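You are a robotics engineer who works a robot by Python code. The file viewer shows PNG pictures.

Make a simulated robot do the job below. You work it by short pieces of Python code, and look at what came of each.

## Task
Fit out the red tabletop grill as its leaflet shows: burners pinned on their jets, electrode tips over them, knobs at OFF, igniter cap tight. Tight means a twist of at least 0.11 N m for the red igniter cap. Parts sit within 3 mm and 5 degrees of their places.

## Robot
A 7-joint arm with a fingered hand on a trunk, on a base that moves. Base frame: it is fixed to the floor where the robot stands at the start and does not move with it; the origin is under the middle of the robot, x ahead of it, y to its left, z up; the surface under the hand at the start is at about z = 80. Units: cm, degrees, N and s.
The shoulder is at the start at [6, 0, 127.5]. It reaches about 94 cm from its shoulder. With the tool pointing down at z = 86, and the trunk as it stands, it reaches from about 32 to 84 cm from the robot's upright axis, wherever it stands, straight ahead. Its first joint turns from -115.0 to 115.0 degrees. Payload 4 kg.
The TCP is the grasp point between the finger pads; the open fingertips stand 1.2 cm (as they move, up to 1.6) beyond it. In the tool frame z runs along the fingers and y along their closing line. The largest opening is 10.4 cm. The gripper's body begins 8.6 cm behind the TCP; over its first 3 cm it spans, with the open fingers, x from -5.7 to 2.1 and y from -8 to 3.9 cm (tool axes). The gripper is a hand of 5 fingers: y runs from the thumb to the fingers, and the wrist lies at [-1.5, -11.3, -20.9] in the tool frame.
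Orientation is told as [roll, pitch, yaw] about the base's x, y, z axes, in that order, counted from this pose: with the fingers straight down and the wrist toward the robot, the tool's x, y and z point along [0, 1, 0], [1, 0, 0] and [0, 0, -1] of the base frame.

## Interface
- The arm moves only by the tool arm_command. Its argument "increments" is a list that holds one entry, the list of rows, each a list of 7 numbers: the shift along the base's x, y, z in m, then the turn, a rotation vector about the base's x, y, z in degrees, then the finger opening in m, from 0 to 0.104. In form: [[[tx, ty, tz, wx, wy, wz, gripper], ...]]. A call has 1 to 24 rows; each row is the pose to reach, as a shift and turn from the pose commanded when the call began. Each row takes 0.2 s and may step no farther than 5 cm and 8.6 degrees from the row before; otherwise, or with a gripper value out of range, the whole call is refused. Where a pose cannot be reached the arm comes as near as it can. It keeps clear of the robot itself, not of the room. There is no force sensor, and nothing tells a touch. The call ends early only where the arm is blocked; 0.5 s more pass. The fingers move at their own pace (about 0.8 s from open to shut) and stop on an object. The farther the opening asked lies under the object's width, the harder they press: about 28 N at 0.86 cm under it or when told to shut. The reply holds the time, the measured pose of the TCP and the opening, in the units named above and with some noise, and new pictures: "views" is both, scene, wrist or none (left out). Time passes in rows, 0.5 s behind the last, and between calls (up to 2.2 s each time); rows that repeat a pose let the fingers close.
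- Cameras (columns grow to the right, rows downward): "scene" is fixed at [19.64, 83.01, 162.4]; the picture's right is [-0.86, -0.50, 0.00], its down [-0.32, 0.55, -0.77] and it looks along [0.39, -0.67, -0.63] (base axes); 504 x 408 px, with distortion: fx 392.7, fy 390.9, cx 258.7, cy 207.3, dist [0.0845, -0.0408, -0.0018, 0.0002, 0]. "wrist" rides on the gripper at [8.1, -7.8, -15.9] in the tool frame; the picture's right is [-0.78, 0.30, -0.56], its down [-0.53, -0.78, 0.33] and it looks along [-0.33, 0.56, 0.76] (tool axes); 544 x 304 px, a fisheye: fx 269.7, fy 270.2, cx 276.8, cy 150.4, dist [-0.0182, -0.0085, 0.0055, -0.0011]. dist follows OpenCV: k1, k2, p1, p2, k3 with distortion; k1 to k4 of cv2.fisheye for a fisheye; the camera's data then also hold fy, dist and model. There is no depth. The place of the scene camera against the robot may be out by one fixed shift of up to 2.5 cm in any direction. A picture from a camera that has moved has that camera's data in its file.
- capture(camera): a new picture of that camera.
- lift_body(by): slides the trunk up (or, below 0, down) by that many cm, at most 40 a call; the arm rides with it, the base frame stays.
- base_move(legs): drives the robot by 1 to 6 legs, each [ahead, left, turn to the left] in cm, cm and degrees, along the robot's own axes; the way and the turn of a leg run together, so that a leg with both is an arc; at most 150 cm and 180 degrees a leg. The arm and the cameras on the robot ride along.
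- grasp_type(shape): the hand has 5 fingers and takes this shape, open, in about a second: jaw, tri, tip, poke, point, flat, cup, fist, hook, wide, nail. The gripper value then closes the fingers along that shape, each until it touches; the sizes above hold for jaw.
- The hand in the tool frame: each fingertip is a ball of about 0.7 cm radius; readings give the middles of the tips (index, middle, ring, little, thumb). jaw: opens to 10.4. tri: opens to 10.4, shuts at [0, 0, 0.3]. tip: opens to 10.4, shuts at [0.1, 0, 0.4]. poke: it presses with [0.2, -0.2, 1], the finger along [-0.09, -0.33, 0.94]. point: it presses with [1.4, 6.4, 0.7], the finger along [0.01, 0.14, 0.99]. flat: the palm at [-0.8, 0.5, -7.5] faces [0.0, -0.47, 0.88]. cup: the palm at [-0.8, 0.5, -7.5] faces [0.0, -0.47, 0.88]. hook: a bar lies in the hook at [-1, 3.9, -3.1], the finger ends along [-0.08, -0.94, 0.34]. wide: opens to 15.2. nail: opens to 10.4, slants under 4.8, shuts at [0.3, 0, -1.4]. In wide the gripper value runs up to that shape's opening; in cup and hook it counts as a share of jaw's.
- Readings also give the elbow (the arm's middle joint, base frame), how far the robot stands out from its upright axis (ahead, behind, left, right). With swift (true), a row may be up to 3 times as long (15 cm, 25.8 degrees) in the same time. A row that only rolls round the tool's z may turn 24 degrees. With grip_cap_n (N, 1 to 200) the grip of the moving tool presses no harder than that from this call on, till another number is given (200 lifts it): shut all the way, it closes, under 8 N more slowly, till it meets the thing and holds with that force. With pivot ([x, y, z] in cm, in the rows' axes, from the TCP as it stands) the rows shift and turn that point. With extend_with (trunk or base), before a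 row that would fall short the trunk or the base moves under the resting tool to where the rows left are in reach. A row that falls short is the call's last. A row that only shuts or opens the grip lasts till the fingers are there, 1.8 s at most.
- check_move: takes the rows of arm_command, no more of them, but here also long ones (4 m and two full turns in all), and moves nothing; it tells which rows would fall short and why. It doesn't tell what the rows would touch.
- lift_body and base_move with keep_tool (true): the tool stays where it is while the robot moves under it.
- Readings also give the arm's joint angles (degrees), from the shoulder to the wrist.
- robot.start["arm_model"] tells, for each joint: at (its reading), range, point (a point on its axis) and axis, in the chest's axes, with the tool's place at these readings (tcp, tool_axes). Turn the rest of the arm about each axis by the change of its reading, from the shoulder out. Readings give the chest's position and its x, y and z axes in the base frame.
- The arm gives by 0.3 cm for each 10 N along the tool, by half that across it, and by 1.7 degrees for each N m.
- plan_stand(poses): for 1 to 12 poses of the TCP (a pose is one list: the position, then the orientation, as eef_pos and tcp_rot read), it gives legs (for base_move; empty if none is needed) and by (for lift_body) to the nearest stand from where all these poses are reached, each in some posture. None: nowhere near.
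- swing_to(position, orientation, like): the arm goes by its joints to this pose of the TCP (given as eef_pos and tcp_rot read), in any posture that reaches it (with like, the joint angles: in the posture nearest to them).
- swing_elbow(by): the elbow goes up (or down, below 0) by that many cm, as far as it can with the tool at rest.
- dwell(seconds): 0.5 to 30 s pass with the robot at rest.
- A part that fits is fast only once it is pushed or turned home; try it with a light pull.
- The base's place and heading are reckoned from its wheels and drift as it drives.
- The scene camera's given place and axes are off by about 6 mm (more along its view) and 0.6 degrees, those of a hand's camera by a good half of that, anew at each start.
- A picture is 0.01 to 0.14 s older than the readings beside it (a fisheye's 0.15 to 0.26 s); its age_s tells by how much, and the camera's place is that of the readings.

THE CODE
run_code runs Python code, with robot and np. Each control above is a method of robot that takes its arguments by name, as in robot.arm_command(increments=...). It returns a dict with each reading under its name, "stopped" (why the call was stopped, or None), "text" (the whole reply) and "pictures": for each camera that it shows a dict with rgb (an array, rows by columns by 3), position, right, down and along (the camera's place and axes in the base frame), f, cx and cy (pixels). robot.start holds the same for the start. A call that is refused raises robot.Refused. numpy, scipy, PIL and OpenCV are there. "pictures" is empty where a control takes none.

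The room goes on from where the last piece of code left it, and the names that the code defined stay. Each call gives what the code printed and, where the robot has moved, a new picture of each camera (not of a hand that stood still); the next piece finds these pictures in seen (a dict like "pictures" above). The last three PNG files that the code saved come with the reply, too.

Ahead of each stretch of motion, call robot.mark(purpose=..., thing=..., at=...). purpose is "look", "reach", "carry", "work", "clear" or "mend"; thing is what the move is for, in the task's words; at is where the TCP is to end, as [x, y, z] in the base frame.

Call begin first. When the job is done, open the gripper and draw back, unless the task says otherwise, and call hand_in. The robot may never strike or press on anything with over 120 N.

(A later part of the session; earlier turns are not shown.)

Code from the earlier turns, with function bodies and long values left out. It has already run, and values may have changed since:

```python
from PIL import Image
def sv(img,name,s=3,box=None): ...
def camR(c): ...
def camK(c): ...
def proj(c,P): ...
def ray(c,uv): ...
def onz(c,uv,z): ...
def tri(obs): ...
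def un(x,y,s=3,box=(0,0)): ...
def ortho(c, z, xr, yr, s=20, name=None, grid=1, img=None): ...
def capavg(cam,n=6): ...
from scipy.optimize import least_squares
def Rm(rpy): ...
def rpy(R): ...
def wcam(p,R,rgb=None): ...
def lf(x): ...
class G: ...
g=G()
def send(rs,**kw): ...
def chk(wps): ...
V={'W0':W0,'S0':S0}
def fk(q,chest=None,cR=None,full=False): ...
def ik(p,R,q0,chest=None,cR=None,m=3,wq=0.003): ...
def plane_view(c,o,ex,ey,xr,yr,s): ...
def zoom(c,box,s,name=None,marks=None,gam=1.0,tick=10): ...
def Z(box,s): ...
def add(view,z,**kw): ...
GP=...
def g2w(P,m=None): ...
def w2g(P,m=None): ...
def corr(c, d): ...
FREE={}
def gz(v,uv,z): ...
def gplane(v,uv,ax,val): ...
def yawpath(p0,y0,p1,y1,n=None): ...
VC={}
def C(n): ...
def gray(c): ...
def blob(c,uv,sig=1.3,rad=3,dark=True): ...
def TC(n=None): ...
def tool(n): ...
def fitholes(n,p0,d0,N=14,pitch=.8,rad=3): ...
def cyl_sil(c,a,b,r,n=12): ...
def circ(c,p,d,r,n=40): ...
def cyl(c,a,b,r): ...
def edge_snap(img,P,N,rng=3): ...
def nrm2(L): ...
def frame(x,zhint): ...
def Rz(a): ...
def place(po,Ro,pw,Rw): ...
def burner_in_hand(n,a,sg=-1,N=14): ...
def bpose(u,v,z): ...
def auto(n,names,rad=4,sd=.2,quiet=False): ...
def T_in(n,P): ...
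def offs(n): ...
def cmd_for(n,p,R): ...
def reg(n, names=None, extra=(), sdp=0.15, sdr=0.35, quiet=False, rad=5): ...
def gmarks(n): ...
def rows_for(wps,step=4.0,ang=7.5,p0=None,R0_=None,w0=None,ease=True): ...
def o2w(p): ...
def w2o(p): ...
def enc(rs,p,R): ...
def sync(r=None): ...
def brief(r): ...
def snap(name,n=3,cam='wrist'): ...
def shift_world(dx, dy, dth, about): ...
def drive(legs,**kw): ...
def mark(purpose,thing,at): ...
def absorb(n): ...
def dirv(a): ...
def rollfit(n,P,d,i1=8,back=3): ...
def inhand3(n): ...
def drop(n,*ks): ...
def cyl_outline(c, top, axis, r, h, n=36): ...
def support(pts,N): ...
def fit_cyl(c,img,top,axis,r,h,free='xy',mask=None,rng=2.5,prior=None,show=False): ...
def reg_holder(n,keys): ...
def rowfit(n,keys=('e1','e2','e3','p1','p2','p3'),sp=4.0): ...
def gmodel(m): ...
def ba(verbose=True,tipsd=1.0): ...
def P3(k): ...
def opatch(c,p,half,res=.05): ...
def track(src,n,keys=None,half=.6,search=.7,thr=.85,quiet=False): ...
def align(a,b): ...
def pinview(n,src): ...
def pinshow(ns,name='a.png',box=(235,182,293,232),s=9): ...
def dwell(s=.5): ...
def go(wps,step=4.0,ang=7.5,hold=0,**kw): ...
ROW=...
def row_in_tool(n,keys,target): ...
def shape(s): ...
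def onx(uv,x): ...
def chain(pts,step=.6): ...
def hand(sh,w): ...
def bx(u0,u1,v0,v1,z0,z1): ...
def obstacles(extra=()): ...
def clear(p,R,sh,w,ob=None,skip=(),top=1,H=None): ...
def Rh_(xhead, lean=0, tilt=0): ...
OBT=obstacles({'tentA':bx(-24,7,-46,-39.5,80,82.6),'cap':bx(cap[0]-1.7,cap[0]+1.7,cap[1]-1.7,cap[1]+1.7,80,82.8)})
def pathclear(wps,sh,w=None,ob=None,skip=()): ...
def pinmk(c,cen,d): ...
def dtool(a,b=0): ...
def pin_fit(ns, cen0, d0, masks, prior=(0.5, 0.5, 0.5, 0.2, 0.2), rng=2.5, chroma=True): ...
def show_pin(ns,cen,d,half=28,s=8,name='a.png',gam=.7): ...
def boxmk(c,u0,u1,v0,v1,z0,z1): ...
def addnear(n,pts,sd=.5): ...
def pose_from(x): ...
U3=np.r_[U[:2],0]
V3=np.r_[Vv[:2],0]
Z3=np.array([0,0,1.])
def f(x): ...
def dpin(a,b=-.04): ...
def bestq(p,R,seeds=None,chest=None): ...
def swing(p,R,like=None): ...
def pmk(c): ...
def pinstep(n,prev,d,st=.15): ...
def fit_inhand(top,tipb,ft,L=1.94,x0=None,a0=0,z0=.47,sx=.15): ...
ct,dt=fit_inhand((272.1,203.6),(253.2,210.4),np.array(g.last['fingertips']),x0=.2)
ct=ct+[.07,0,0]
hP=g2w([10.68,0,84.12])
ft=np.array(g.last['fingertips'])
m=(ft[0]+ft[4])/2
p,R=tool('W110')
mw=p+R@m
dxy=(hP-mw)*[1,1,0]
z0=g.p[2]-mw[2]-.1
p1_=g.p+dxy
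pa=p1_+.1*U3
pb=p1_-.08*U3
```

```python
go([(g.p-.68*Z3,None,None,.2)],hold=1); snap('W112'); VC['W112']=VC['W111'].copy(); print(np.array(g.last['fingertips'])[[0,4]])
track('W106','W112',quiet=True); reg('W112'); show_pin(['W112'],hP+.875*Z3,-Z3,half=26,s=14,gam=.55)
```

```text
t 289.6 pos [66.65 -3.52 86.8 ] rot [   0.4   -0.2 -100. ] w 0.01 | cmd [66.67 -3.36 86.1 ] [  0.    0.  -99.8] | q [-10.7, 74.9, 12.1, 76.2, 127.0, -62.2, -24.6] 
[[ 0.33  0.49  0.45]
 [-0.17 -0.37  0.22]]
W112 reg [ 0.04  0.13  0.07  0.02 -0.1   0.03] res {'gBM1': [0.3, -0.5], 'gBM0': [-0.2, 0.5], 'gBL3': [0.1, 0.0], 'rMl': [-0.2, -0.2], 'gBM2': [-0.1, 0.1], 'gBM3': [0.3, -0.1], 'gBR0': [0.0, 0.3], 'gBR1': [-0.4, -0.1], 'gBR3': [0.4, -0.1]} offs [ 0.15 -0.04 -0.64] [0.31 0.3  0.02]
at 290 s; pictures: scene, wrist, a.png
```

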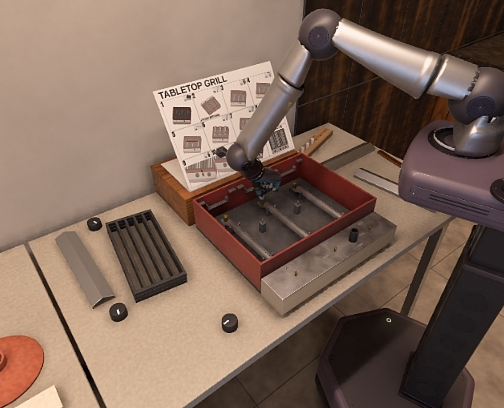

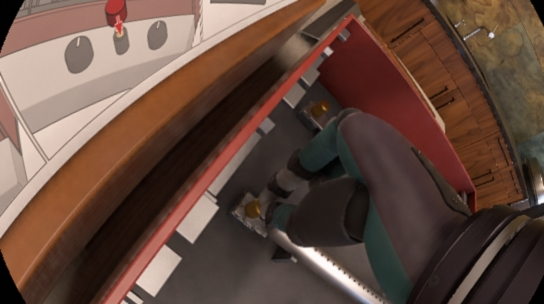

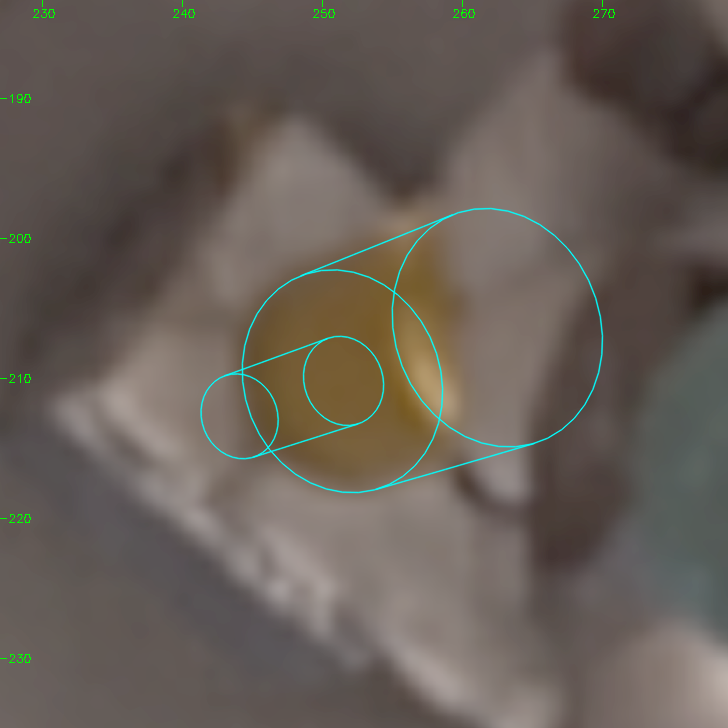

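```python
pw=g.p.copy(); pw[:2]+= [.1,-.1]
go([(np.r_[pw[:2],87.15],None,None,.5)]); go([(None,None,2.2)])
go([(np.r_[pw[:2],85.6],None,None,.7)]); go([(None,None,0)],grip_cap_n=7); snap('W113'); VC['W113']=VC['W109'].copy(); print(np.array(g.last['fingertips'])[[0,4]])
go([(g.p+.4*Z3,None,None,.2)],hold=1); snap('W114'); VC['W114']=VC['W109'].copy(); print(np.array(g.last['fingertips'])[[0,4]])
for n in('W113','W114'): track('W109',n,quiet=True); reg(n)
show_pin(['W113','W114'],hP+.875*Z3,-Z3,half=26,s=10,gam=.55)
```

```text
t 290.9 pos [66.82 -3.46 87.17] rot [  0.2  -0.2 -99.9] w 0.01 | cmd [66.77 -3.46 87.15] [  0.    0.  -99.8] | q [-10.4, 74.2, 12.4, 76.7, 127.0, -62.3, -25.1] 
t 292.1 pos [66.82 -3.47 87.18] rot [  0.2  -0.2 -99.9] w 2.24 | cmd [66.77 -3.46 87.15] [  0.    0.  -99.8] | q [-10.4, 74.2, 12.4, 76.7, 127.0, -62.3, -25.1] 
t 293.3 pos [66.81 -3.51 85.57] rot [  0.1  -0.2 -99.9] w 2.22 | cmd [66.77 -3.46 85.6 ] [  0.    0.  -99.8] | q [-10.5, 76.5, 12.2, 75.1, 126.5, -61.8, -24.6] 
t 294.7 pos [66.77 -3.53 85.55] rot [  0.1  -0.2 -99.9] w 0.91 | cmd [66.77 -3.46 85.6 ] [  0.    0.  -99.8] | q [-10.5, 76.5, 12.2, 75.1, 126.5, -61.8, -24.6] 
[[ 0.06  1.05  0.36]
 [-0.02 -1.37  0.33]]
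t 295.9 pos [66.78 -3.5  85.78] rot [  0.1  -0.2 -99.9] w 0.83 | cmd [66.77 -3.46 86.  ] [  0.    0.  -99.8] | q [-10.5, 76.1, 12.3, 75.6, 126.5, -61.8, -24.5] 
[[ 0.13  1.11  0.5 ]
 [-0.02 -1.37  0.33]]
W113 reg [ 0.05 -0.03  0.27 -0.19 -0.12 -0.04] res {'gBM1': [0.6, -0.8], 'gBM0': [-0.5, 0.4], 'gBL3': [0.1, -0.0], 'gBM2': [0.1, 0.4], 'gBM3': [-0.0, 0.1], 'gBR0': [-0.2, 0.1], 'gBR1': [-0.3, -0.0], 'gBR3': [0.3, -0.2]} offs [ 0.17 -0.09  0.09] [-0.05  0.06  0.  ]
W114 reg [-0.06  0.02  0.1  -0.1  -0.27 -0.14] res {'gBM1': [0.6, -0.7], 'gBM0': [-0.4, 0.4], 'gBL3': [0.1, -0.0], 'gBM2': [0.1, 0.4], 'gBM3': [-0.0, 0.2], 'gBR0': [-0.2, 0.0], 'gBR1': [-0.3, -0.2], 'gBR3': [0.3, -0.2]} offs [ 0.19 -0.15  0.22] [-0.1   0.12 -0.02]
at 296 s; pictures: scene, wrist, a.png
```

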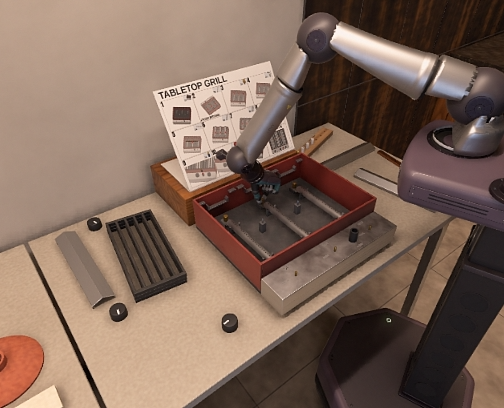

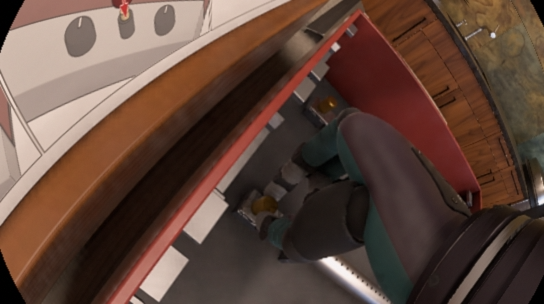

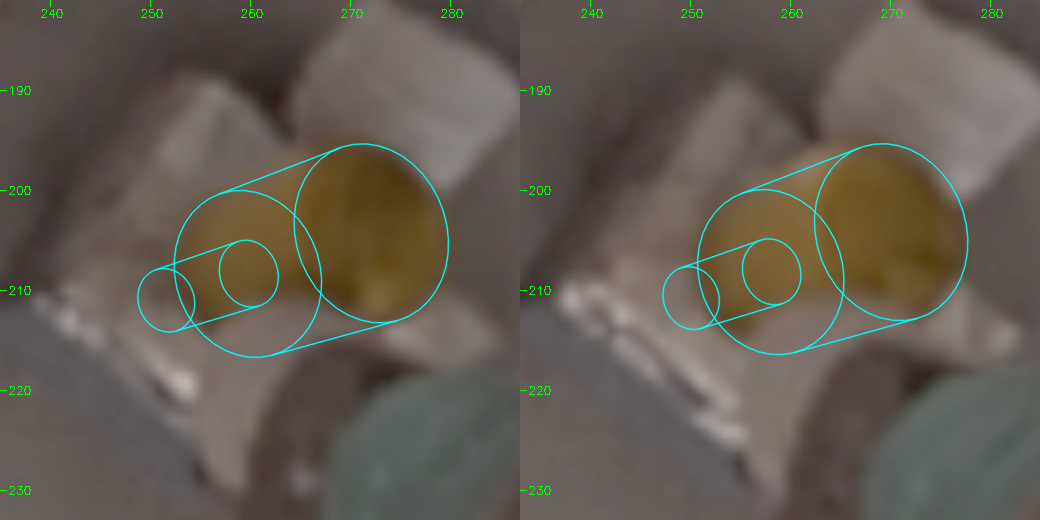

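```python
e2=ROW['e2']+[0,.2,0]; res=[]
for n in V:
    if n[0]!='W': continue
    c=C(n); u=proj(c,e2); r_=e2-c['position']
    if 10<u[0]<534 and 10<u[1]<294 and r_@c['along']>0 and np.linalg.norm(r_)<40: res.append((n,round(np.linalg.norm(r_)),round(np.degrees(np.arctan2(r_[1],r_[0]))),round(np.degrees(np.arcsin(-r_[2]/np.linalg.norm(r_)))),u.round().tolist()))
print(res)
```

```text
[('W26', 21, 42, 70, [67.0, 160.0]), ('W27', 18, 47, 61, [52.0, 118.0]), ('W28', 18, 46, 60, [52.0, 114.0]), ('W29', 22, 46, 67, [63.0, 144.0]), ('W41', 18, 21, 69, [108.0, 148.0]), ('W42', 17, 19, 68, [111.0, 140.0]), ('W43', 21, 14, 72, [118.0, 161.0]), ('W100', 18, -48, 77, [159.0, 206.0]), ('W101', 16, -49, 76, [162.0, 204.0]), ('W102', 16, -42, 75, [159.0, 195.0]), ('W103', 16, -42, 75, [160.0, 195.0]), ('W104', 20, -44, 79, [150.0, 210.0])]
at 296 s; pictures: none, as the robot has not moved
```

```python
def ezoom(n,k,half=45,s=6,marks=None,dy=.2):
    u=proj(C(n),ROW[k]+[0,dy-.8,-.5]); return zoom(V[n],(int(u[0])-half,int(u[1])-half*2//3,int(u[0])+half,int(u[1])+half*2//3),s,marks=marks)
Image.fromarray(np.vstack([np.hstack([ezoom('W27','e3'),ezoom('W42','e3')]),np.hstack([ezoom('W102','e2'),ezoom('W102','e3')])])).save('a.png')
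# side views
res=[]
for n in V:
    if n[0]!='W': continue
    c=C(n); u=proj(c,e2); r_=e2-c['position']
    if 10<u[0]<534 and 10<u[1]<294 and r_@c['along']>0 and 40<=np.linalg.norm(r_)<60: res.append((n,round(np.linalg.norm(r_)),round(np.degrees(np.arctan2(r_[1],r_[0]))),round(np.degrees(np.arcsin(-r_[2]/np.linalg.norm(r_)))),u.round().tolist()))
print(res)
res=[]
lf=(FREE['lfTR']*.8+FREE['lfBL']*.2)
for n in V:
    if n[0]!='W': continue
    c=C(n); u=proj(c,lf); r_=lf-c['position']
    if 10<u[0]<534 and 10<u[1]<294 and r_@c['along']>0: res.append((round(np.linalg.norm(r_)),n,u.round().tolist()))
print(sorted(res))
```

```text
[('W2', 56, -77, 40, [360.0, 264.0]), ('W3', 44, -73, 52, [172.0, 73.0]), ('W25', 41, -78, 46, [254.0, 97.0])]
[(32, 'W2', [299.0, 94.0]), (46, 'W11', [507.0, 163.0]), (46, 'W18', [514.0, 142.0]), (47, 'W1', [389.0, 23.0]), (56, 'W12', [527.0, 276.0]), (60, 'W65', [483.0, 213.0]), (61, 'W66', [485.0, 213.0]), (74, 'W82', [109.0, 27.0]), (77, 'W83', [126.0, 66.0]), (77, 'W87', [128.0, 69.0]), (78, 'W84', [123.0, 62.0]), (78, 'W85', [123.0, 63.0]), (78, 'W86', [123.0, 63.0])]
at 296 s; pictures: a.png
```

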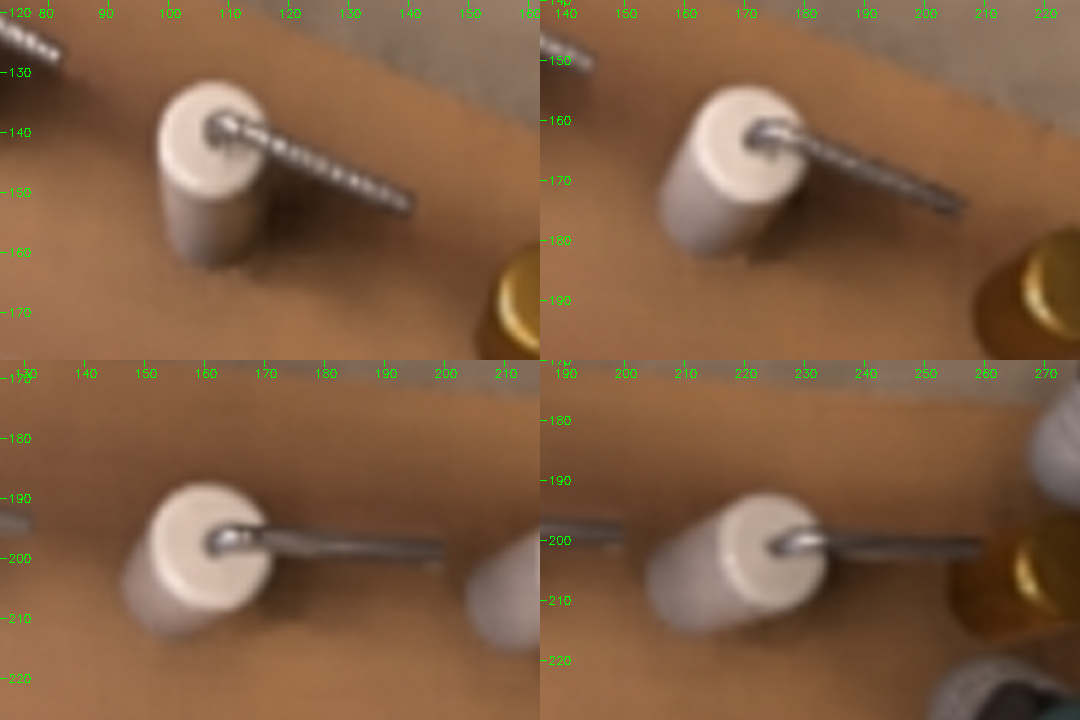

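```python
obs={'W27':((107.3,141.3),(110,138.8),(140.8,152.7)),'W42':((171.3,164),(175.5,161.8),(206.5,175)),'W102':((223.6,202),(229,200),(258.5,201))}
tops={n:onz(C(n),o[0],84.7) for n,o in obs.items()}; print(tops)
for j in(1,2):
    r=least_squares(lambda x:np.concatenate([proj(C(n),tops[n]+x)-o[j] for n,o in obs.items()]),[0,0,.3]); print(r.x,r.fun.round(1),np.degrees(np.arctan2(r.x[1],r.x[0])))
u=proj(C('W2'),lf); zoom(V['W2'],(u[0]-45,u[1]-45,u[0]+75,u[1]+45),9,'a.png');
```

```text
{'W27': array([ 69.599, -48.827,  84.7  ]), 'W42': array([ 69.568, -48.758,  84.7  ]), 'W102': array([ 69.364, -48.728,  84.7  ])}
[ 0.039 -0.163  0.453] [-0.  -0.1  0.1  0.1 -0.1  0. ] -76.46293036488143
[-0.089 -2.231  0.405] [ 0.2 -0.2  0.3 -0.3 -0.3  0.7] -92.2885625839884
at 296 s; pictures: a.png
```

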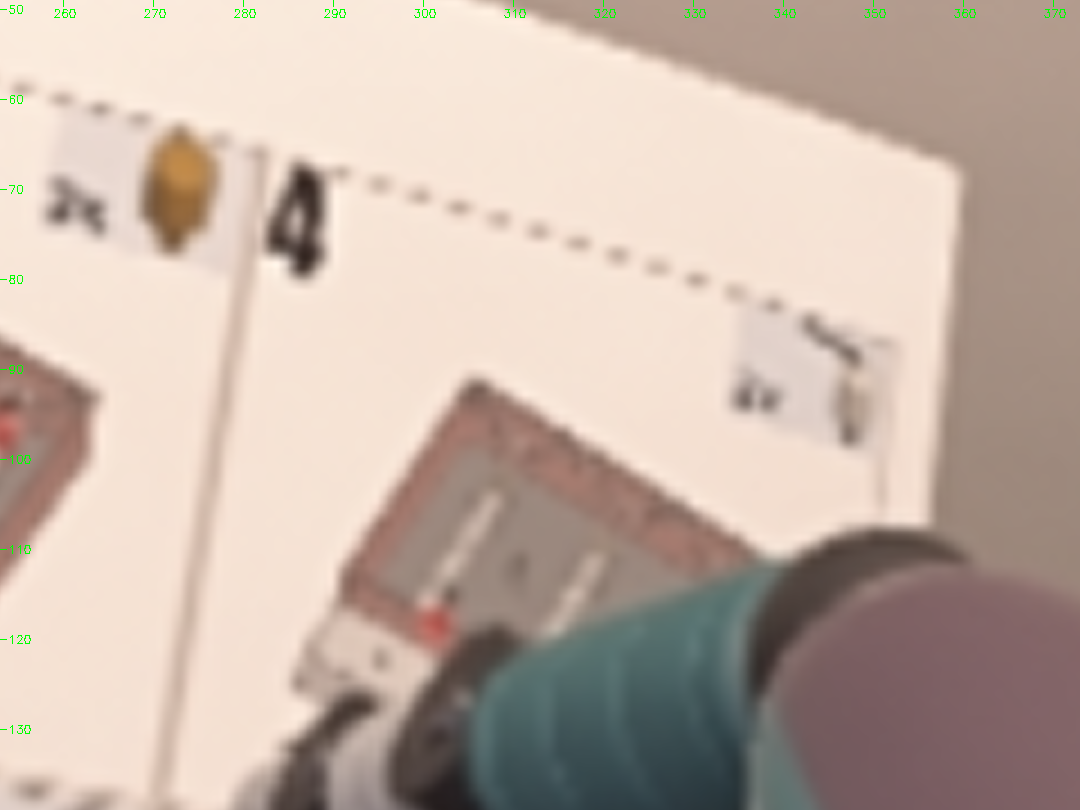

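```python
gm=gmodel(GP); print({k:np.round(gm[k],2).tolist() for k in gm if k[:4]=='sock' or k[0]=='f'})
pce=np.array([.06,-.1,.35]); HE=.75
H12=hand('tip',1.15); H22=hand('tip',2.1)
def wire_clear(R,wd,H):
    S=H[0]; top=pce+R.T@(Z3*HE); W=top+R.T@(Z3*.42)+np.linspace(0,2.25,8)[:,None]*(R.T@wd)
    return (np.linalg.norm(S[:,None,:3]-W[None],axis=2)-S[:,3:4]-.1).min()
TAB={}
for k in 'LMR':
    P=g2w(gm['sock'+k])+(2.4-HE)*Z3; rows=[]
    for ln in(-20,-10,0,10,20,30,40):
        s=''
        for xh in range(0,360,10):
            R=Rh_(xh,ln,0); p=P-R@pce
            c=min(clear(p,R,'tip',0,OBT,H=H12,skip=('sock'+k,))[0],clear(p,R,'tip',0,OBT,H=H22,skip=('sock'+k,))[0]+.15,clear(p+1.5*Z3,R,'tip',0,OBT,H=H12)[0]); wc=wire_clear(R,V3,H12); TAB[k,ln,xh]=(c,wc)
            s+=('  .' if c<0 else ('%3d'%min(9,int(c*10))))+('w' if wc<.15 else ' ')
        rows.append('%3d '%ln+s)
    print(k+'   '+''.join('%3d '%x for x in range(0,360,10))); print('\n'.join(rows))
```

```text
{'sockL': [-11.98, 10.37, 84.2], 'fLl': [-9.69, 15.65, 85.58], 'fLr': [-9.69, 12.32, 85.58], 'sockM': [-11.98, -3.61, 84.2], 'fMl': [-9.69, 1.67, 85.58], 'fMr': [-9.69, -1.67, 85.58], 'sockR': [-11.98, -17.59, 84.2], 'fRl': [-9.69, -12.32, 85.58], 'fRr': [-9.69, -15.65, 85.58], 'flBL': [15.52, 20.93, 82.84], 'flBR': [15.52, -20.93, 82.84]}
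L     0  10  20  30  40  50  60  70  80  90 100 110 120 130 140 150 160 170 180 190 200 210 220 230 240 250 260 270 280 290 300 310 320 330 340 350 
-20   .w  .w  .w  .   .   .   .   .   .   .   .   .   .   .   2   1   0w  .w  .w  .w  .w  0w  1   .   .   .   .   .   .   .   .   .w  .w  .w  .w  .w
-10   .w  .w  .w  .w  .   .   .   .   .   .   .   .   .   .   .   1   .w  .w  .w  .w  .w  1   .   .   .   .   .   .   .   .   .   .   .w  .w  .w  .w
  0   .w  .w  .w  .w  .   .   .   .   .   .   .   .   .   .   .   .   .w  .w  .w  .w  0w  0   .   .   .   .   .   .   .   .   .   .   .w  .w  .w  .w
 10   .w  .w  .w  .w  .w  .   .   .   .   .   .   .   .   .   .   .w  .w  .w  .w  .w  .w  .   .   .   .   .   .   .   .   .   .   .   .   .w  .w  .w
 20   2w  2w  2w  3w  4w  0   .   .   .   .   .   .   .   .   .   .w  .w  .w  .w  .w  .   .   .   .   .   .   .   .   .   .   .   .   .   .   .w  .w
 30   1w  1w  2w  2w  3w  3w  .   .   .   .   .   .   .   .   .w  .w  .w  .w  .w  .w  .   .   .   .   .   .   .   .   .   .   .   .   .   .   2w  2w
 40   0w  .w  1w  1w  2w  3w  0   .   .   .   .   .   .   .   .w  .w  .w  .w  .w  .   .   .   .   .   .   .   .   .   .   .   .   .   1   4   3   2w
M     0  10  20  30  40  50  60  70  80  90 100 110 120 130 140 150 160 170 180 190 200 210 220 230 240 250 260 270 280 290 300 310 320 330 340 350 
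-20   .w  .w  .w  .   .   .   .   .   .   .   .   .   .   .   2   1   .w  .w  .w  .w  .w  0w  1   .   .   .   .   .   .   .   .   .w  .w  .w  .w  .w
-10   .w  .w  .w  .w  .   .   .   .   .   .   .   .   .   .   .   1   .w  .w  .w  .w  .w  1   .   .   .   .   .   .   .   .   .   .   .w  .w  .w  .w
  0   .w  .w  .w  .w  .   .   .   .   .   .   .   .   .   .   .   .   .w  .w  .w  .w  .w  0   .   .   .   .   .   .   .   .   .   .   .w  .w  .w  .w
 10   .w  .w  .w  .w  .w  .   .   .   .   .   .   .   .   .   .   .w  .w  .w  .w  .w  .w  .   .   .   .   .   .   .   .   .   .   .   .   .w  .w  .w
 20   1w  1w  2w  3w  4w  0   .   .   .   .   .   .   .   .   .   .w  .w  .w  .w  .w  .   .   .   .   .   .   .   .   .   .   .   .   .   .   .w  .w
 30   1w  1w  2w  2w  3w  3w  .   .   .   .   .   .   .   .   .w  .w  .w  .w  .w  .w  .   .   .   .   .   .   .   .   .   .   .   .   .   .   2w  2w
 40   1w  1w  1w  1w  2w  3w  0   .   .   .   .   .   .   .   .w  .w  .w  .w  .w  .   .   .   .   .   .   .   .   .   .   .   .   .   1   4   3   2w
R     0  10  20  30  40  50  60  70  80  90 100 110 120 130 140 150 160 170 180 190 200 210 220 230 240 250 260 270 280 290 300 310 320 330 340 350 
-20   .w  .w  .w  .   .   .   .   .   .   .   .   .   .   .   .   .   .w  .w  .w  .w  .w  0w  1   .   .   .   .   .   .   .   .   .w  .w  .w  .w  .w
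-10   .w  .w  .w  .w  .   .   .   .   .   .   .   .   .   .   .   .   .w  .w  .w  .w  .w  .   .   .   .   .   .   .   .   .   .   .   .w  .w  .w  .w
  0   .w  .w  .w  .w  .   .   .   .   .   .   .   .   .   .   .   .   .w  .w  .w  .w  .w  .   .   .   .   .   .   .   .   .   .   .   .w  .w  .w  .w
 10   .w  .w  .w  .w  .w  .   .   .   .   .   .   .   .   .   .   .w  .w  .w  .w  .w  .w  .   .   .   .   .   .   .   .   .   .   .   .   .w  .w  .w
 20   .w  .w  .w  .w  .w  .   .   .   .   .   .   .   .   .   .   .w  .w  .w  .w  .w  .   .   .   .   .   .   .   .   .   .   .   .   .   .   .w  .w
 30   .w  .w  .w  0w  2w  3w  .   .   .   .   .   .   .   .   .w  .w  .w  .w  .w  .w  .   .   .   .   .   .   .   .   .   .   .   .   .   .   .w  .w
 40   .w  .w  0w  1w  2w  3w  0   .   .   .   .   .   .   .   .w  .w  .w  .w  .w  .   .   .   .   .   .   .   .   .   .   .   .   .   .   .   .   .w
at 296 s; pictures: none, as the robot has not moved
```

```python
HE=.6; H18=hand('tip',1.8)
def ecl(k,xh,ln,tl=0,dz=.5,top=1):
    P=g2w(gm['sock'+k])+(2.4-HE+dz)*Z3; R=Rh_(xh,ln,tl); p=P-R@pce
    return min(clear(p,R,'tip',0,OBT,H=H12,skip=('sock'+k,)),clear(p,R,'tip',0,OBT,H=H18,skip=('sock'+k,)),clear(p+1*Z3,R,'tip',0,OBT,H=H12),clear(p+2.5*Z3,R,'tip',0,OBT,H=H12)),wire_clear(R,V3,H12)
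for k in 'MR':
    print(k+'   '+''.join('%3d '%x for x in range(0,360,10)))
    for ln in(-30,-20,-10,0,10,20,30,40):
        s=''
        for xh in range(0,360,10):
            (c,a,b),wc=ecl(k,xh,ln); s+=('  .' if c<-.3 else '  -' if c<0 else ('%3d'%min(9,int(c*10))))+('w' if wc<0 else ' ')
        print('%3d '%ln+s)
for a in[('M',145,-10),('M',150,0),('M',210,0),('M',215,-10),('R',220,-15),('R',230,-25),('R',50,30),('M',45,25),('M',320,35),('R',320,35)]: print(a,ecl(*a))
```

```text
M     0  10  20  30  40  50  60  70  80  90 100 110 120 130 140 150 160 170 180 190 200 210 220 230 240 250 260 270 280 290 300 310 320 330 340 350 
-30   .w  .w  .   .   .   .   .   .   .   .   .   .   .   2   5   4   3   2w  2w  2w  2w  3w  2   -   .   .   .   .   .   .   .   .w  .w  .w  .w  .w
-20   .w  .w  .   .   .   .   .   .   .   .   .   .   .   -   3   4   3   2w  2w  2w  3w  4w  1   -   .   .   .   .   .   .   .   .   .w  .w  .w  .w
-10   .w  .w  .w  .   .   .   .   .   .   .   .   .   .   .   -   4   3w  2w  2w  2w  3w  3   -   .   .   .   .   .   .   .   .   .   .w  .w  .w  .w
  0   .w  .w  .w  .w  .   .   .   .   .   .   .   .   .   .   .   -   2w  2w  2w  2w  3w  1   -   .   .   .   .   .   .   .   .   .   .   .w  .w  .w
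 10   .w  -w  -w  1w  3   0   .   .   .   .   .   .   .   .   .   .   .w  0w  2w  2w  0   .   .   .   .   .   .   .   .   .   .   .   .   .   .w  .w
 20   4w  5w  5w  6w  4w  1   -   .   .   .   .   .   .   .   .   .w  .w  .w  .w  .w  .   .   .   .   .   .   .   .   .   .   .   .   -   -   -w  0w
 30   4w  5w  5w  6w  6w  3   -   -   .   .   .   .   .   .   .   .w  .w  .w  .w  .   .   .   .   .   .   .   .   .   .   .   .   -   -   1   4   5w
 40   4w  4w  4w  5w  6w  4w  0   -   .   .   .   .   .   .   .w  .w  .w  .w  .w  .   .   .   .   .   .   .   .   .   .   .   .   0   3   6   5   5w
R     0  10  20  30  40  50  60  70  80  90 100 110 120 130 140 150 160 170 180 190 200 210 220 230 240 250 260 270 280 290 300 310 320 330 340 350 
-30   .w  .w  .   .   .   .   .   .   .   .   .   .   .   .   .   .   .   .w  .w  .w  -w  3w  2   -   .   .   .   .   .   .   .   .w  .w  .w  .w  .w
-20   .w  .w  .   .   .   .   .   .   .   .   .   .   .   .   .   .   .   .w  .w  .w  .w  0w  1   -   .   .   .   .   .   .   .   .   .w  .w  .w  .w
-10   .w  .w  .w  .   .   .   .   .   .   .   .   .   .   .   .   .   .w  .w  .w  .w  .w  .   -   .   .   .   .   .   .   .   .   .   .w  .w  .w  .w
  0   .w  .w  .w  .w  .   .   .   .   .   .   .   .   .   .   .   .   .w  .w  .w  .w  .w  .   .   .   .   .   .   .   .   .   .   .   .   .w  .w  .w
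 10   .w  .w  .w  .w  .   .   .   .   .   .   .   .   .   .   .   .   .w  .w  .w  .w  .   .   .   .   .   .   .   .   .   .   .   .   .   .   .w  .w
 20   .w  .w  .w  .w  -w  .   .   .   .   .   .   .   .   .   .   .w  .w  .w  .w  .w  .   .   .   .   .   .   .   .   .   .   .   .   .   .   .w  .w
 30   .w  .w  -w  0w  2w  3   -   -   .   .   .   .   .   .   .   .w  .w  .w  .w  .   .   .   .   .   .   .   .   .   .   .   .   .   .   .   .   .w
 40   .w  .w  -w  4w  6w  4w  0   -   .   .   .   .   .   .   .w  .w  .w  .w  .w  .   .   .   .   .   .   .   .   .   .   .   .   .   .   .   .   .w
('M', 145, -10) ((np.float64(0.12015337341073695), 'thumb', 'glFM1'), np.float64(0.3427282384039252))
('M', 150, 0) ((np.float64(-0.2653580390447945), 'thumb', 'glFM1'), np.float64(0.13894998929336397))
('M', 210, 0) ((np.float64(0.1116155210713804), 'index', 'tlFM'), np.float64(0.24071776242786377))
('M', 215, -10) ((np.float64(0.12982487345913207), 'index', 'tlFM'), np.float64(0.2647138208998929))
('R', 220, -15) ((np.float64(0.019790036814953504), 'index', 'tlFR'), np.float64(0.35051748560573937))
('R', 230, -25) ((np.float64(-0.20815773341512567), 'index', 'tlFR'), np.float64(0.5343375666328594))
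('R', 50, 30) ((np.float64(0.327889819580489), 'thumb', 'tlFR'), np.float64(0.05275004700566663))
('M', 45, 25) ((np.float64(0.4201457144445476), 'thumb', 'tlFM'), np.float64(-0.014625011354788803))
('M', 320, 35) ((np.float64(0.13490265957560055), 'ring', 'glFM1'), np.float64(0.363817355172385))
('R', 320, 35) ((np.float64(-1.1691092716432854), 'middle', 'right'), np.float64(0.363817355172385))
at 296 s; pictures: none, as the robot has not moved
```

```python
XP,LP=48,28; WH=-92.3-GP['psi']   # wire heading in the holder, grill frame
XK=WH-(90-XP); print(XK)
for k in 'LMR': print(k,[ (x,l,np.round(ecl(k,x,l)[0][0],2),ecl(k,x,l)[0][1:],round(ecl(k,x,l)[1],2)) for x,l in((45,28),(48,28),(51,28),(48,32),(48,25))])
poses=[]
Rk=Rh_(XK,LP,0); Rp=Rh_(XP,LP,0)
for e in('e1','e2','e3'):
    p=ROW[e]+[0,.2,-HE]-Rk@pce; poses.append(p.tolist()+rpy(Rk).tolist()); print(e,bestq(p,Rk),(p+Rk@[-1.5,-11.3,-20.9]).round(1))
for k in 'LMR':
    p=g2w(gm['sock'+k])+(2.4-HE)*Z3-Rp@pce; poses.append(p.tolist()+rpy(Rp).tolist()); print(k,bestq(p,Rp),(p+Rp@[-1.5,-11.3,-20.9]).round(1))
r=robot.plan_stand(poses=poses); print(r['text'])
r=robot.plan_stand(poses=poses[:1]+poses[5:]); print(r['text'])
```

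```text
-112.46927940916284
L [(45, 28, np.float64(0.47), ('thumb', 'tlFL'), np.float64(-0.04)), (48, 28, np.float64(0.37), ('thumb', 'tlFL'), np.float64(0.02)), (51, 28, np.float64(0.26), ('thumb', 'tlFL'), np.float64(0.09)), (48, 32, np.float64(0.43), ('thumb', 'tlFL'), np.float64(-0.02)), (48, 25, np.float64(0.32), ('thumb', 'tlFL'), np.float64(0.05))]
M [(45, 28, np.float64(0.47), ('thumb', 'tlFM'), np.float64(-0.04)), (48, 28, np.float64(0.37), ('thumb', 'tlFM'), np.float64(0.02)), (51, 28, np.float64(0.26), ('thumb', 'tlFM'), np.float64(0.09)), (48, 32, np.float64(0.43), ('thumb', 'tlFM'), np.float64(-0.02)), (48, 25, np.float64(0.32), ('thumb', 'tlFM'), np.float64(0.05))]
R [(45, 28, np.float64(0.3), ('ring', 'right'), np.float64(-0.04)), (48, 28, np.float64(0.37), ('thumb', 'tlFR'), np.float64(0.02)), (51, 28, np.float64(0.26), ('thumb', 'tlFR'), np.float64(0.09)), (48, 32, np.float64(0.43), ('thumb', 'tlFR'), np.float64(-0.02)), (48, 25, np.float64(0.11), ('little', 'right'), np.float64(0.05))]
e1 (-80, array([  41.,  109.,  -20.,    0., -134., -104.,   -7.])) [ 71.9 -54.7 103.5]
e2 (-119, array([  44.,  108.,  -22.,    0., -135., -103.,   -9.])) [ 71.7 -58.7 103.5]
e3 (-159, array([  46.,  108.,  -23.,    0., -135., -102.,  -11.])) [ 71.6 -62.7 103.5]
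L (51, array([-61.,  78., -19.,  78.,  -6.,  64., 109.])) [ 52.4  28.6 105.5]
M (48, array([-60.,  74., -22., 104.,  -8.,  42., 108.])) [ 47.2  15.6 105.5]
R (30, array([-58.,  80., -28., 122.,  -1.,  17.,  98.])) [ 42.    2.6 105.5]
legs: None
by: None
legs: None
by: None
at 296 s; pictures: scene, wrist
```

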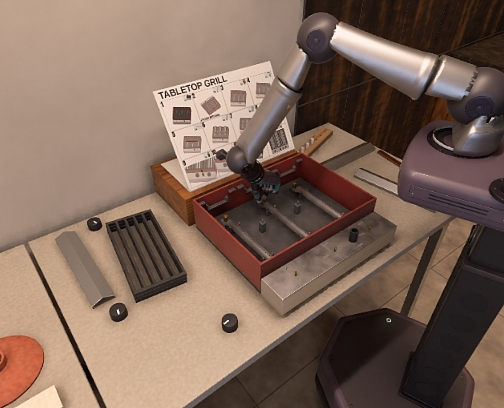

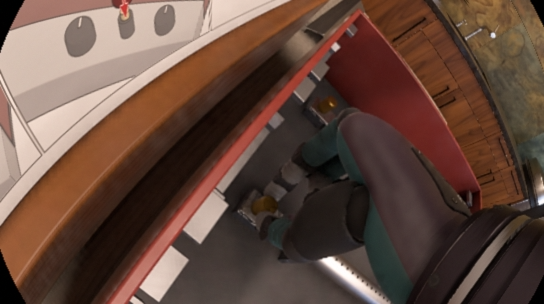

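```python
def gdir(a): return np.r_[dirv(GP['psi']+a),0]
def emk(c,top,ax,wd,sh=True):
    top=np.array(top,float); ax=np.array(ax,float); kn=top-ax*.42
    m=cyl(c,top,top+2.4*ax,.57)+[proj(c,np.array([top,kn,kn+2.25*np.array(wd)]))]
    return m+(cyl(c,top+2.4*ax,top+(2.4+SHL)*ax,SHR) if sh else [])
SHL,SHR=1.1,.22
Rk=Rh_(160,LP,0); TH=np.array([0,-2.2,.28])
def thumb_at(E,a,r=1.75,dz=0,R=None): return E+(.42+dz)*Z3+r*gdir(a)-(Rk if R is None else R)@TH
E=ROW['e1']+[0,.25,.1]
for e in('e1','e3'): print(bestq(ROW[e]-Rk@pce,Rk))
go([(None,None,2.2)])
wps=[(g.p+3*Z3,None,None,2),(g.p+11*Z3-1.5*U3,Rh_(18,0,0),3),([60,-24,99],Rh_(70,5,0),None),([64,-36,96],Rh_(125,18,0),None),(thumb_at(E,325,dz=5),Rk,None),(thumb_at(E,325,dz=1.8),Rk,None,2.5)]
o=pathclear(wps,'tip'); r=chk(wps+[(thumb_at(E,325),None),(E-Rk@pce-HE*Z3,None)])
if 'every row' in r['text'] and min(a[0][0] for a in o)>.4:
    mark('reach','electrode',E-HE*Z3); go(wps,hold=1); snap('W115'); print(np.array(g.last['fingertips'])[[0,4]])
    c=C('W115'); zoom(V['W115'],(150,100,390,290),4.5,'a.png',gam=.8,marks=sum([emk(c,ROW[e]+[0,.25,.1],-Z3,gdir(WH),False) for e in('e1','e2','e3')],[]))
```

```text
(60, array([ 26.,  84., -27.,  71., -71., -55.,   5.]))
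(53, array([ 33.,  90., -34.,  55., -76., -60.,  15.]))
t 297.4 pos [66.75 -3.41 85.97] rot [  0.2  -0.2 -99.9] w 2.42 | cmd [66.77 -3.46 86.  ] [  0.    0.  -99.8] | q [-10.4, 75.9, 12.4, 75.6, 126.5, -61.9, -24.6] 
min clear 1.45 ('thumb', 'burnM') row 0 of 49
every row is in reach
fingertips at the last pose, as now bent (base frame): [[71.3, -39.3, 84.1], [68.4, -39.8, 89.3], [69.1, -40.8, 90.6], [69.6, -41.4, 91.8], [68.8, -42.1, 84.2]]
t 301.8 pos [ 61.57 -28.59  98.02] rot [-10.   -1.4 -21.2] w 3.11 | cmd [ 61.5  -28.5   97.88] [ -9.8  -1.5 -21.2] | q [27.0, 47.2, 4.2, 116.7, 20.2, -24.7, -28.9] 
t 305.1 pos [ 72.3  -40.51  87.15] rot [-28.    0.2  48. ] w 3.11 | cmd [ 72.23 -40.44  87.22] [-28.    0.   48.2] | q [75.7, 100.2, 65.7, 70.5, -58.4, 23.9, -86.5] 
[[ 0.03  2.19  0.41]
 [ 0.   -2.31  0.29]]
at 305 s; pictures: scene, wrist, a.png
```

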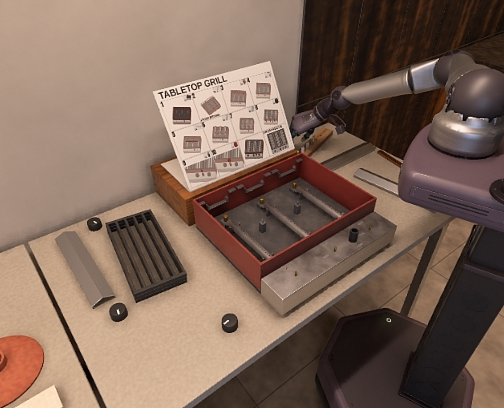

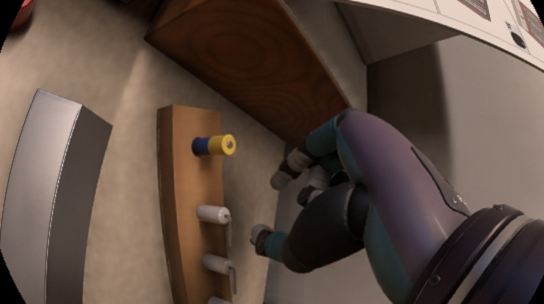

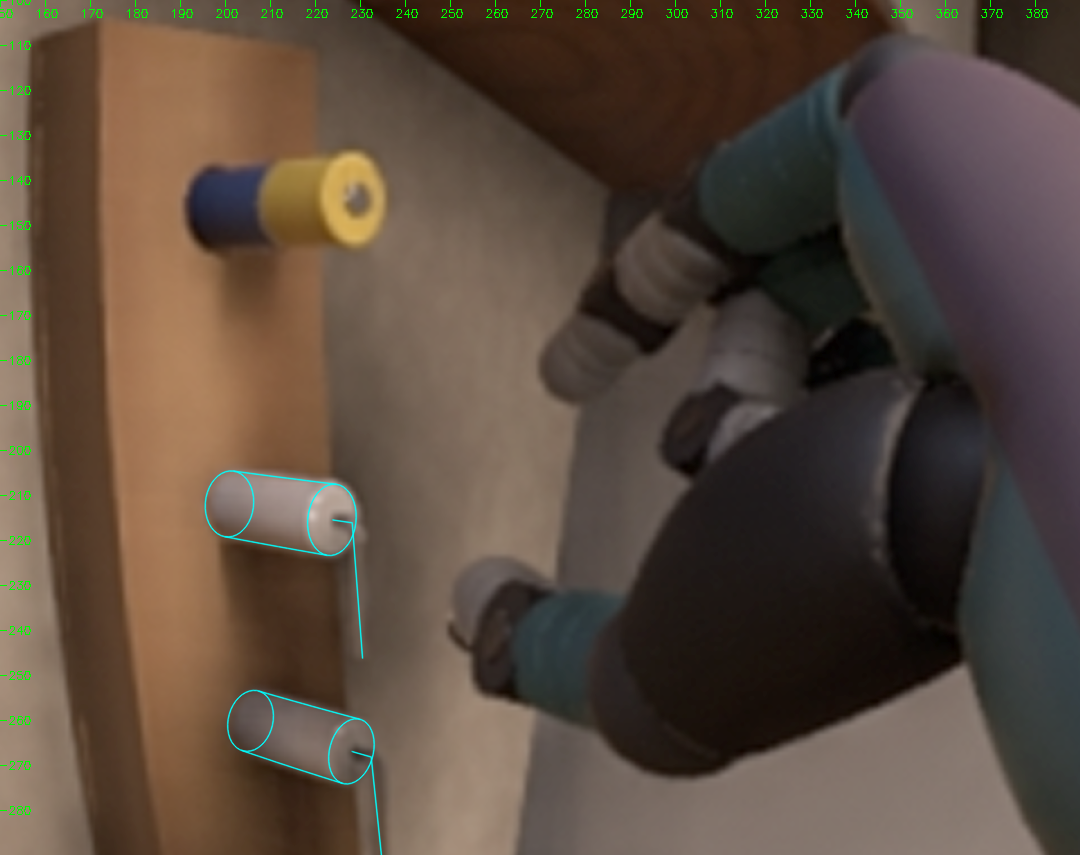

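```python
print(g.last['elbow'])
dp,dR=offs('W115'); print(dp)
mark('work','electrode',E)
wps=[(thumb_at(E,325)+dp,None,None,1)]+[(thumb_at(E,a)+dp,None,None,.5) for a in(309,293,277,261,245,229)]
go(wps,hold=1); snap('W116'); c=C('W116')
zoom(V['W116'],(200,160,320,280),8,'a.png',gam=.7,marks=emk(c,E,-Z3,gdir(202),False));
```

```text
[26.87, -41.54, 121.8]
[-0.138 -0.125 -0.062]
t 307.7 pos [ 69.59 -40.02  85.41] rot [-28.1   0.3  48.1] w 2.98 | cmd [ 69.57 -39.9   85.35] [-28.    0.   48.2] | q [79.5, 102.0, 64.3, 74.4, -61.9, 22.0, -85.9]
at 308 s; pictures: scene, wrist, a.png
```

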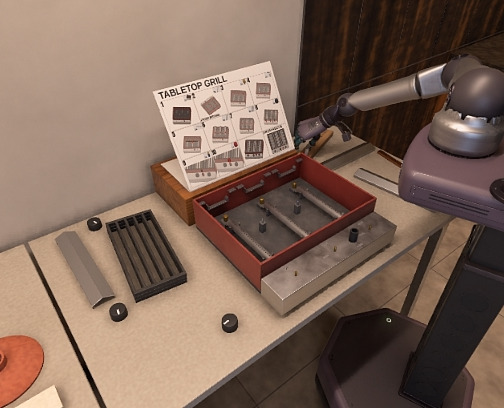

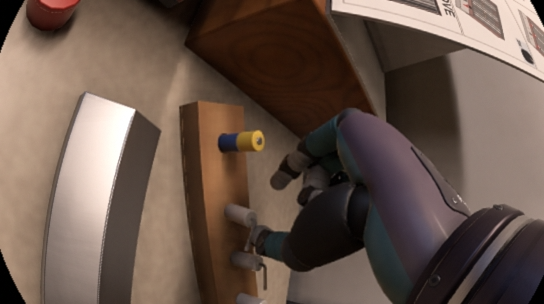

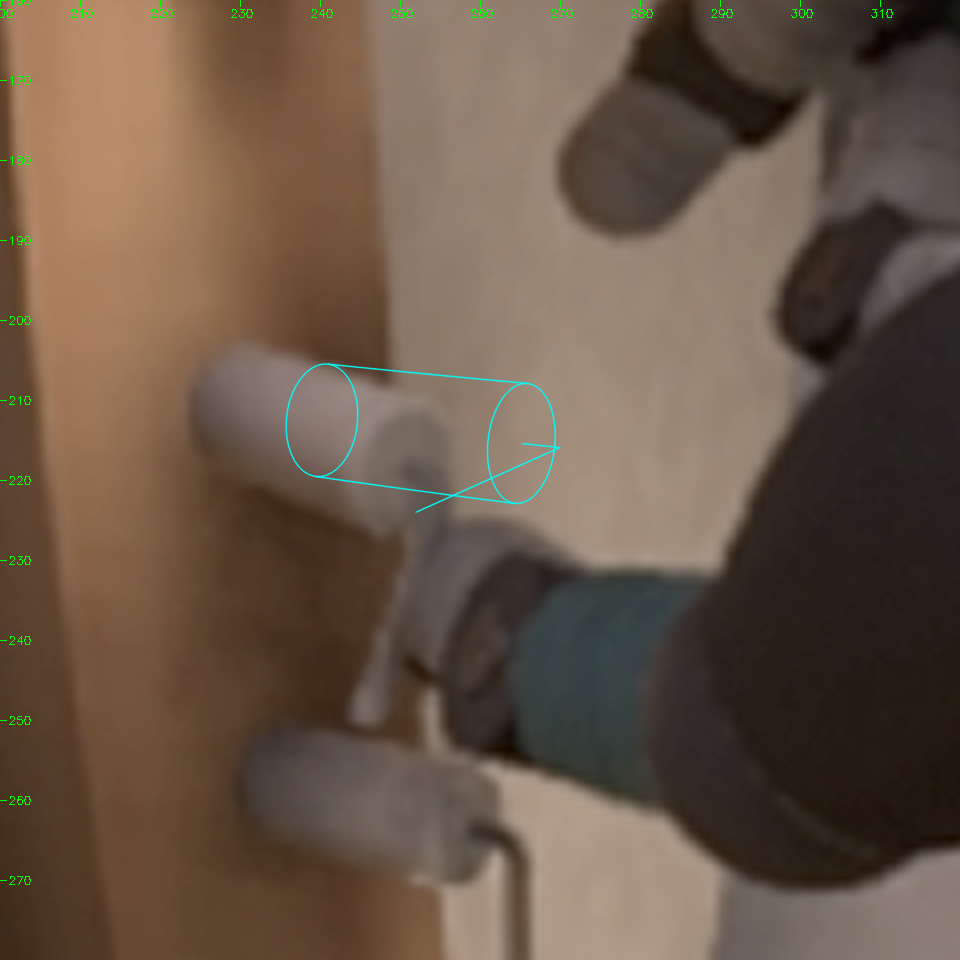

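```python
snap('W117'); c=C('W117')
bat=np.array([70.19,-35.67,85.48])
mk=sum([emk(c,ROW[e]+[0,.25,.1],-Z3,gdir(WH),False) for e in('e1','e2','e3')],[])+cyl(c,bat,bat-3.2*Z3,.7)+[proj(c,FREE[k]) for k in('cap','tBr','tBn','tBn2','tBr2','hNR','hFR')]
zoom(V['W117'],(20,0,330,304),3.2,'a.png',gam=.8,marks=mk)
c=C('W115'); mk=sum([emk(c,ROW[e]+[0,.25,.1],-Z3,gdir(WH),False) for e in('e1','e2','e3')],[])+cyl(c,bat,bat-3.2*Z3,.7)+[proj(c,FREE[k]) for k in('cap','tBr','tBn','tBn2','tBr2','hNR','hFR')]
zoom(V['W115'],(0,0,310,304),3.2,'b.png',gam=.8,marks=mk);
```

```text
at 308 s; pictures: a.png, b.png
```

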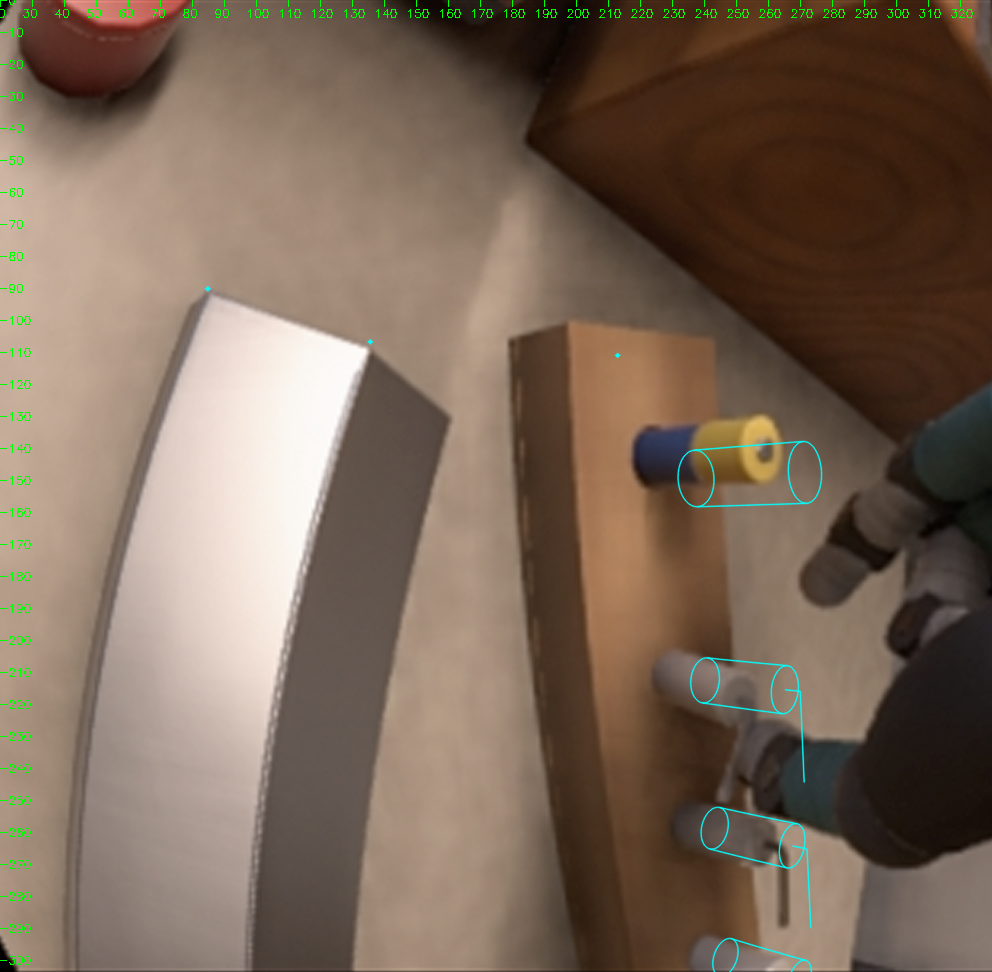

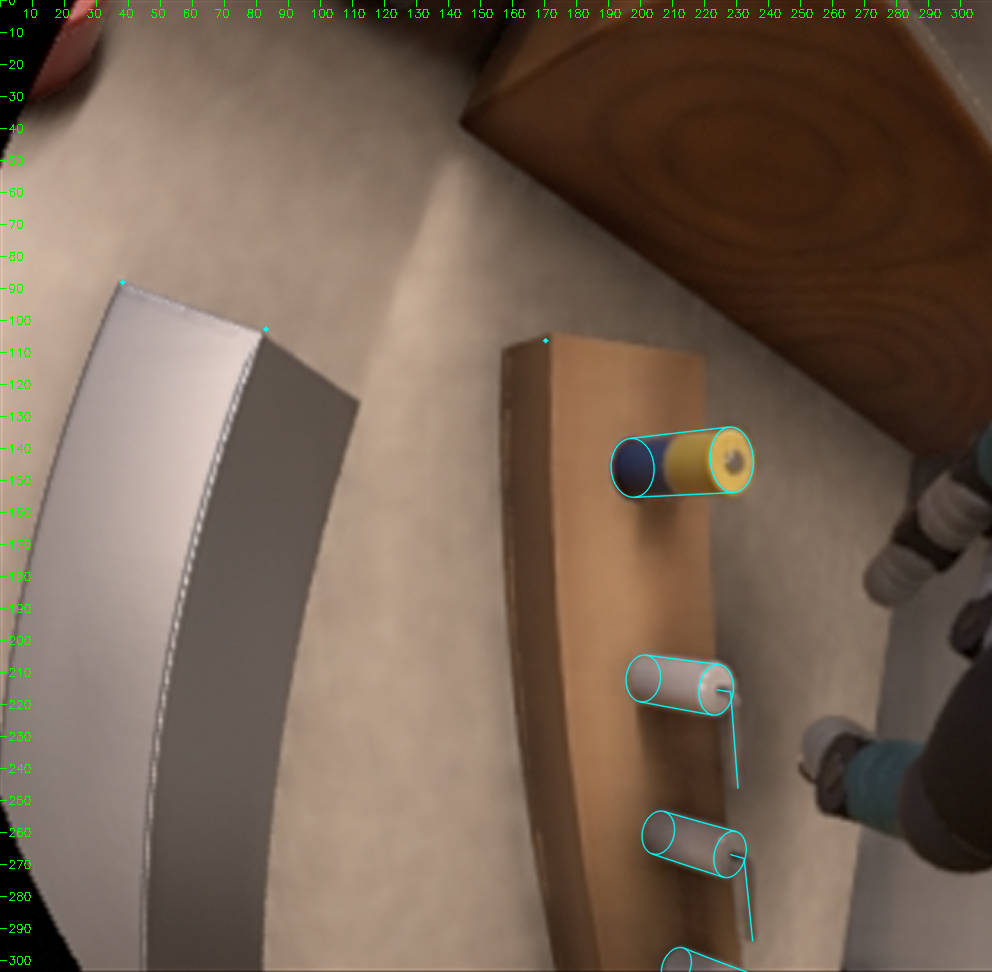

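```python
mark('mend','electrode',g.p+gdir(0)*.8+1.5*Z3)
go([(g.p+gdir(-10)*.7+.1*Z3,None,None,.3),(g.p+gdir(-10)*.8+1.5*Z3,None,None,1)],hold=1); snap('W118'); c=C('W118')
zoom(V['W118'],(170,110,300,304),5,'a.png',gam=.7);
```

```text
t 309.3 pos [ 70.3  -40.29  86.97] rot [-28.    0.2  48.1] w 2.99 | cmd [ 70.25 -40.32  86.85] [-28.    0.   48.2] | q [79.0, 100.4, 64.9, 74.4, -61.0, 22.9, -85.1]
at 309 s; pictures: scene, wrist, a.png
```

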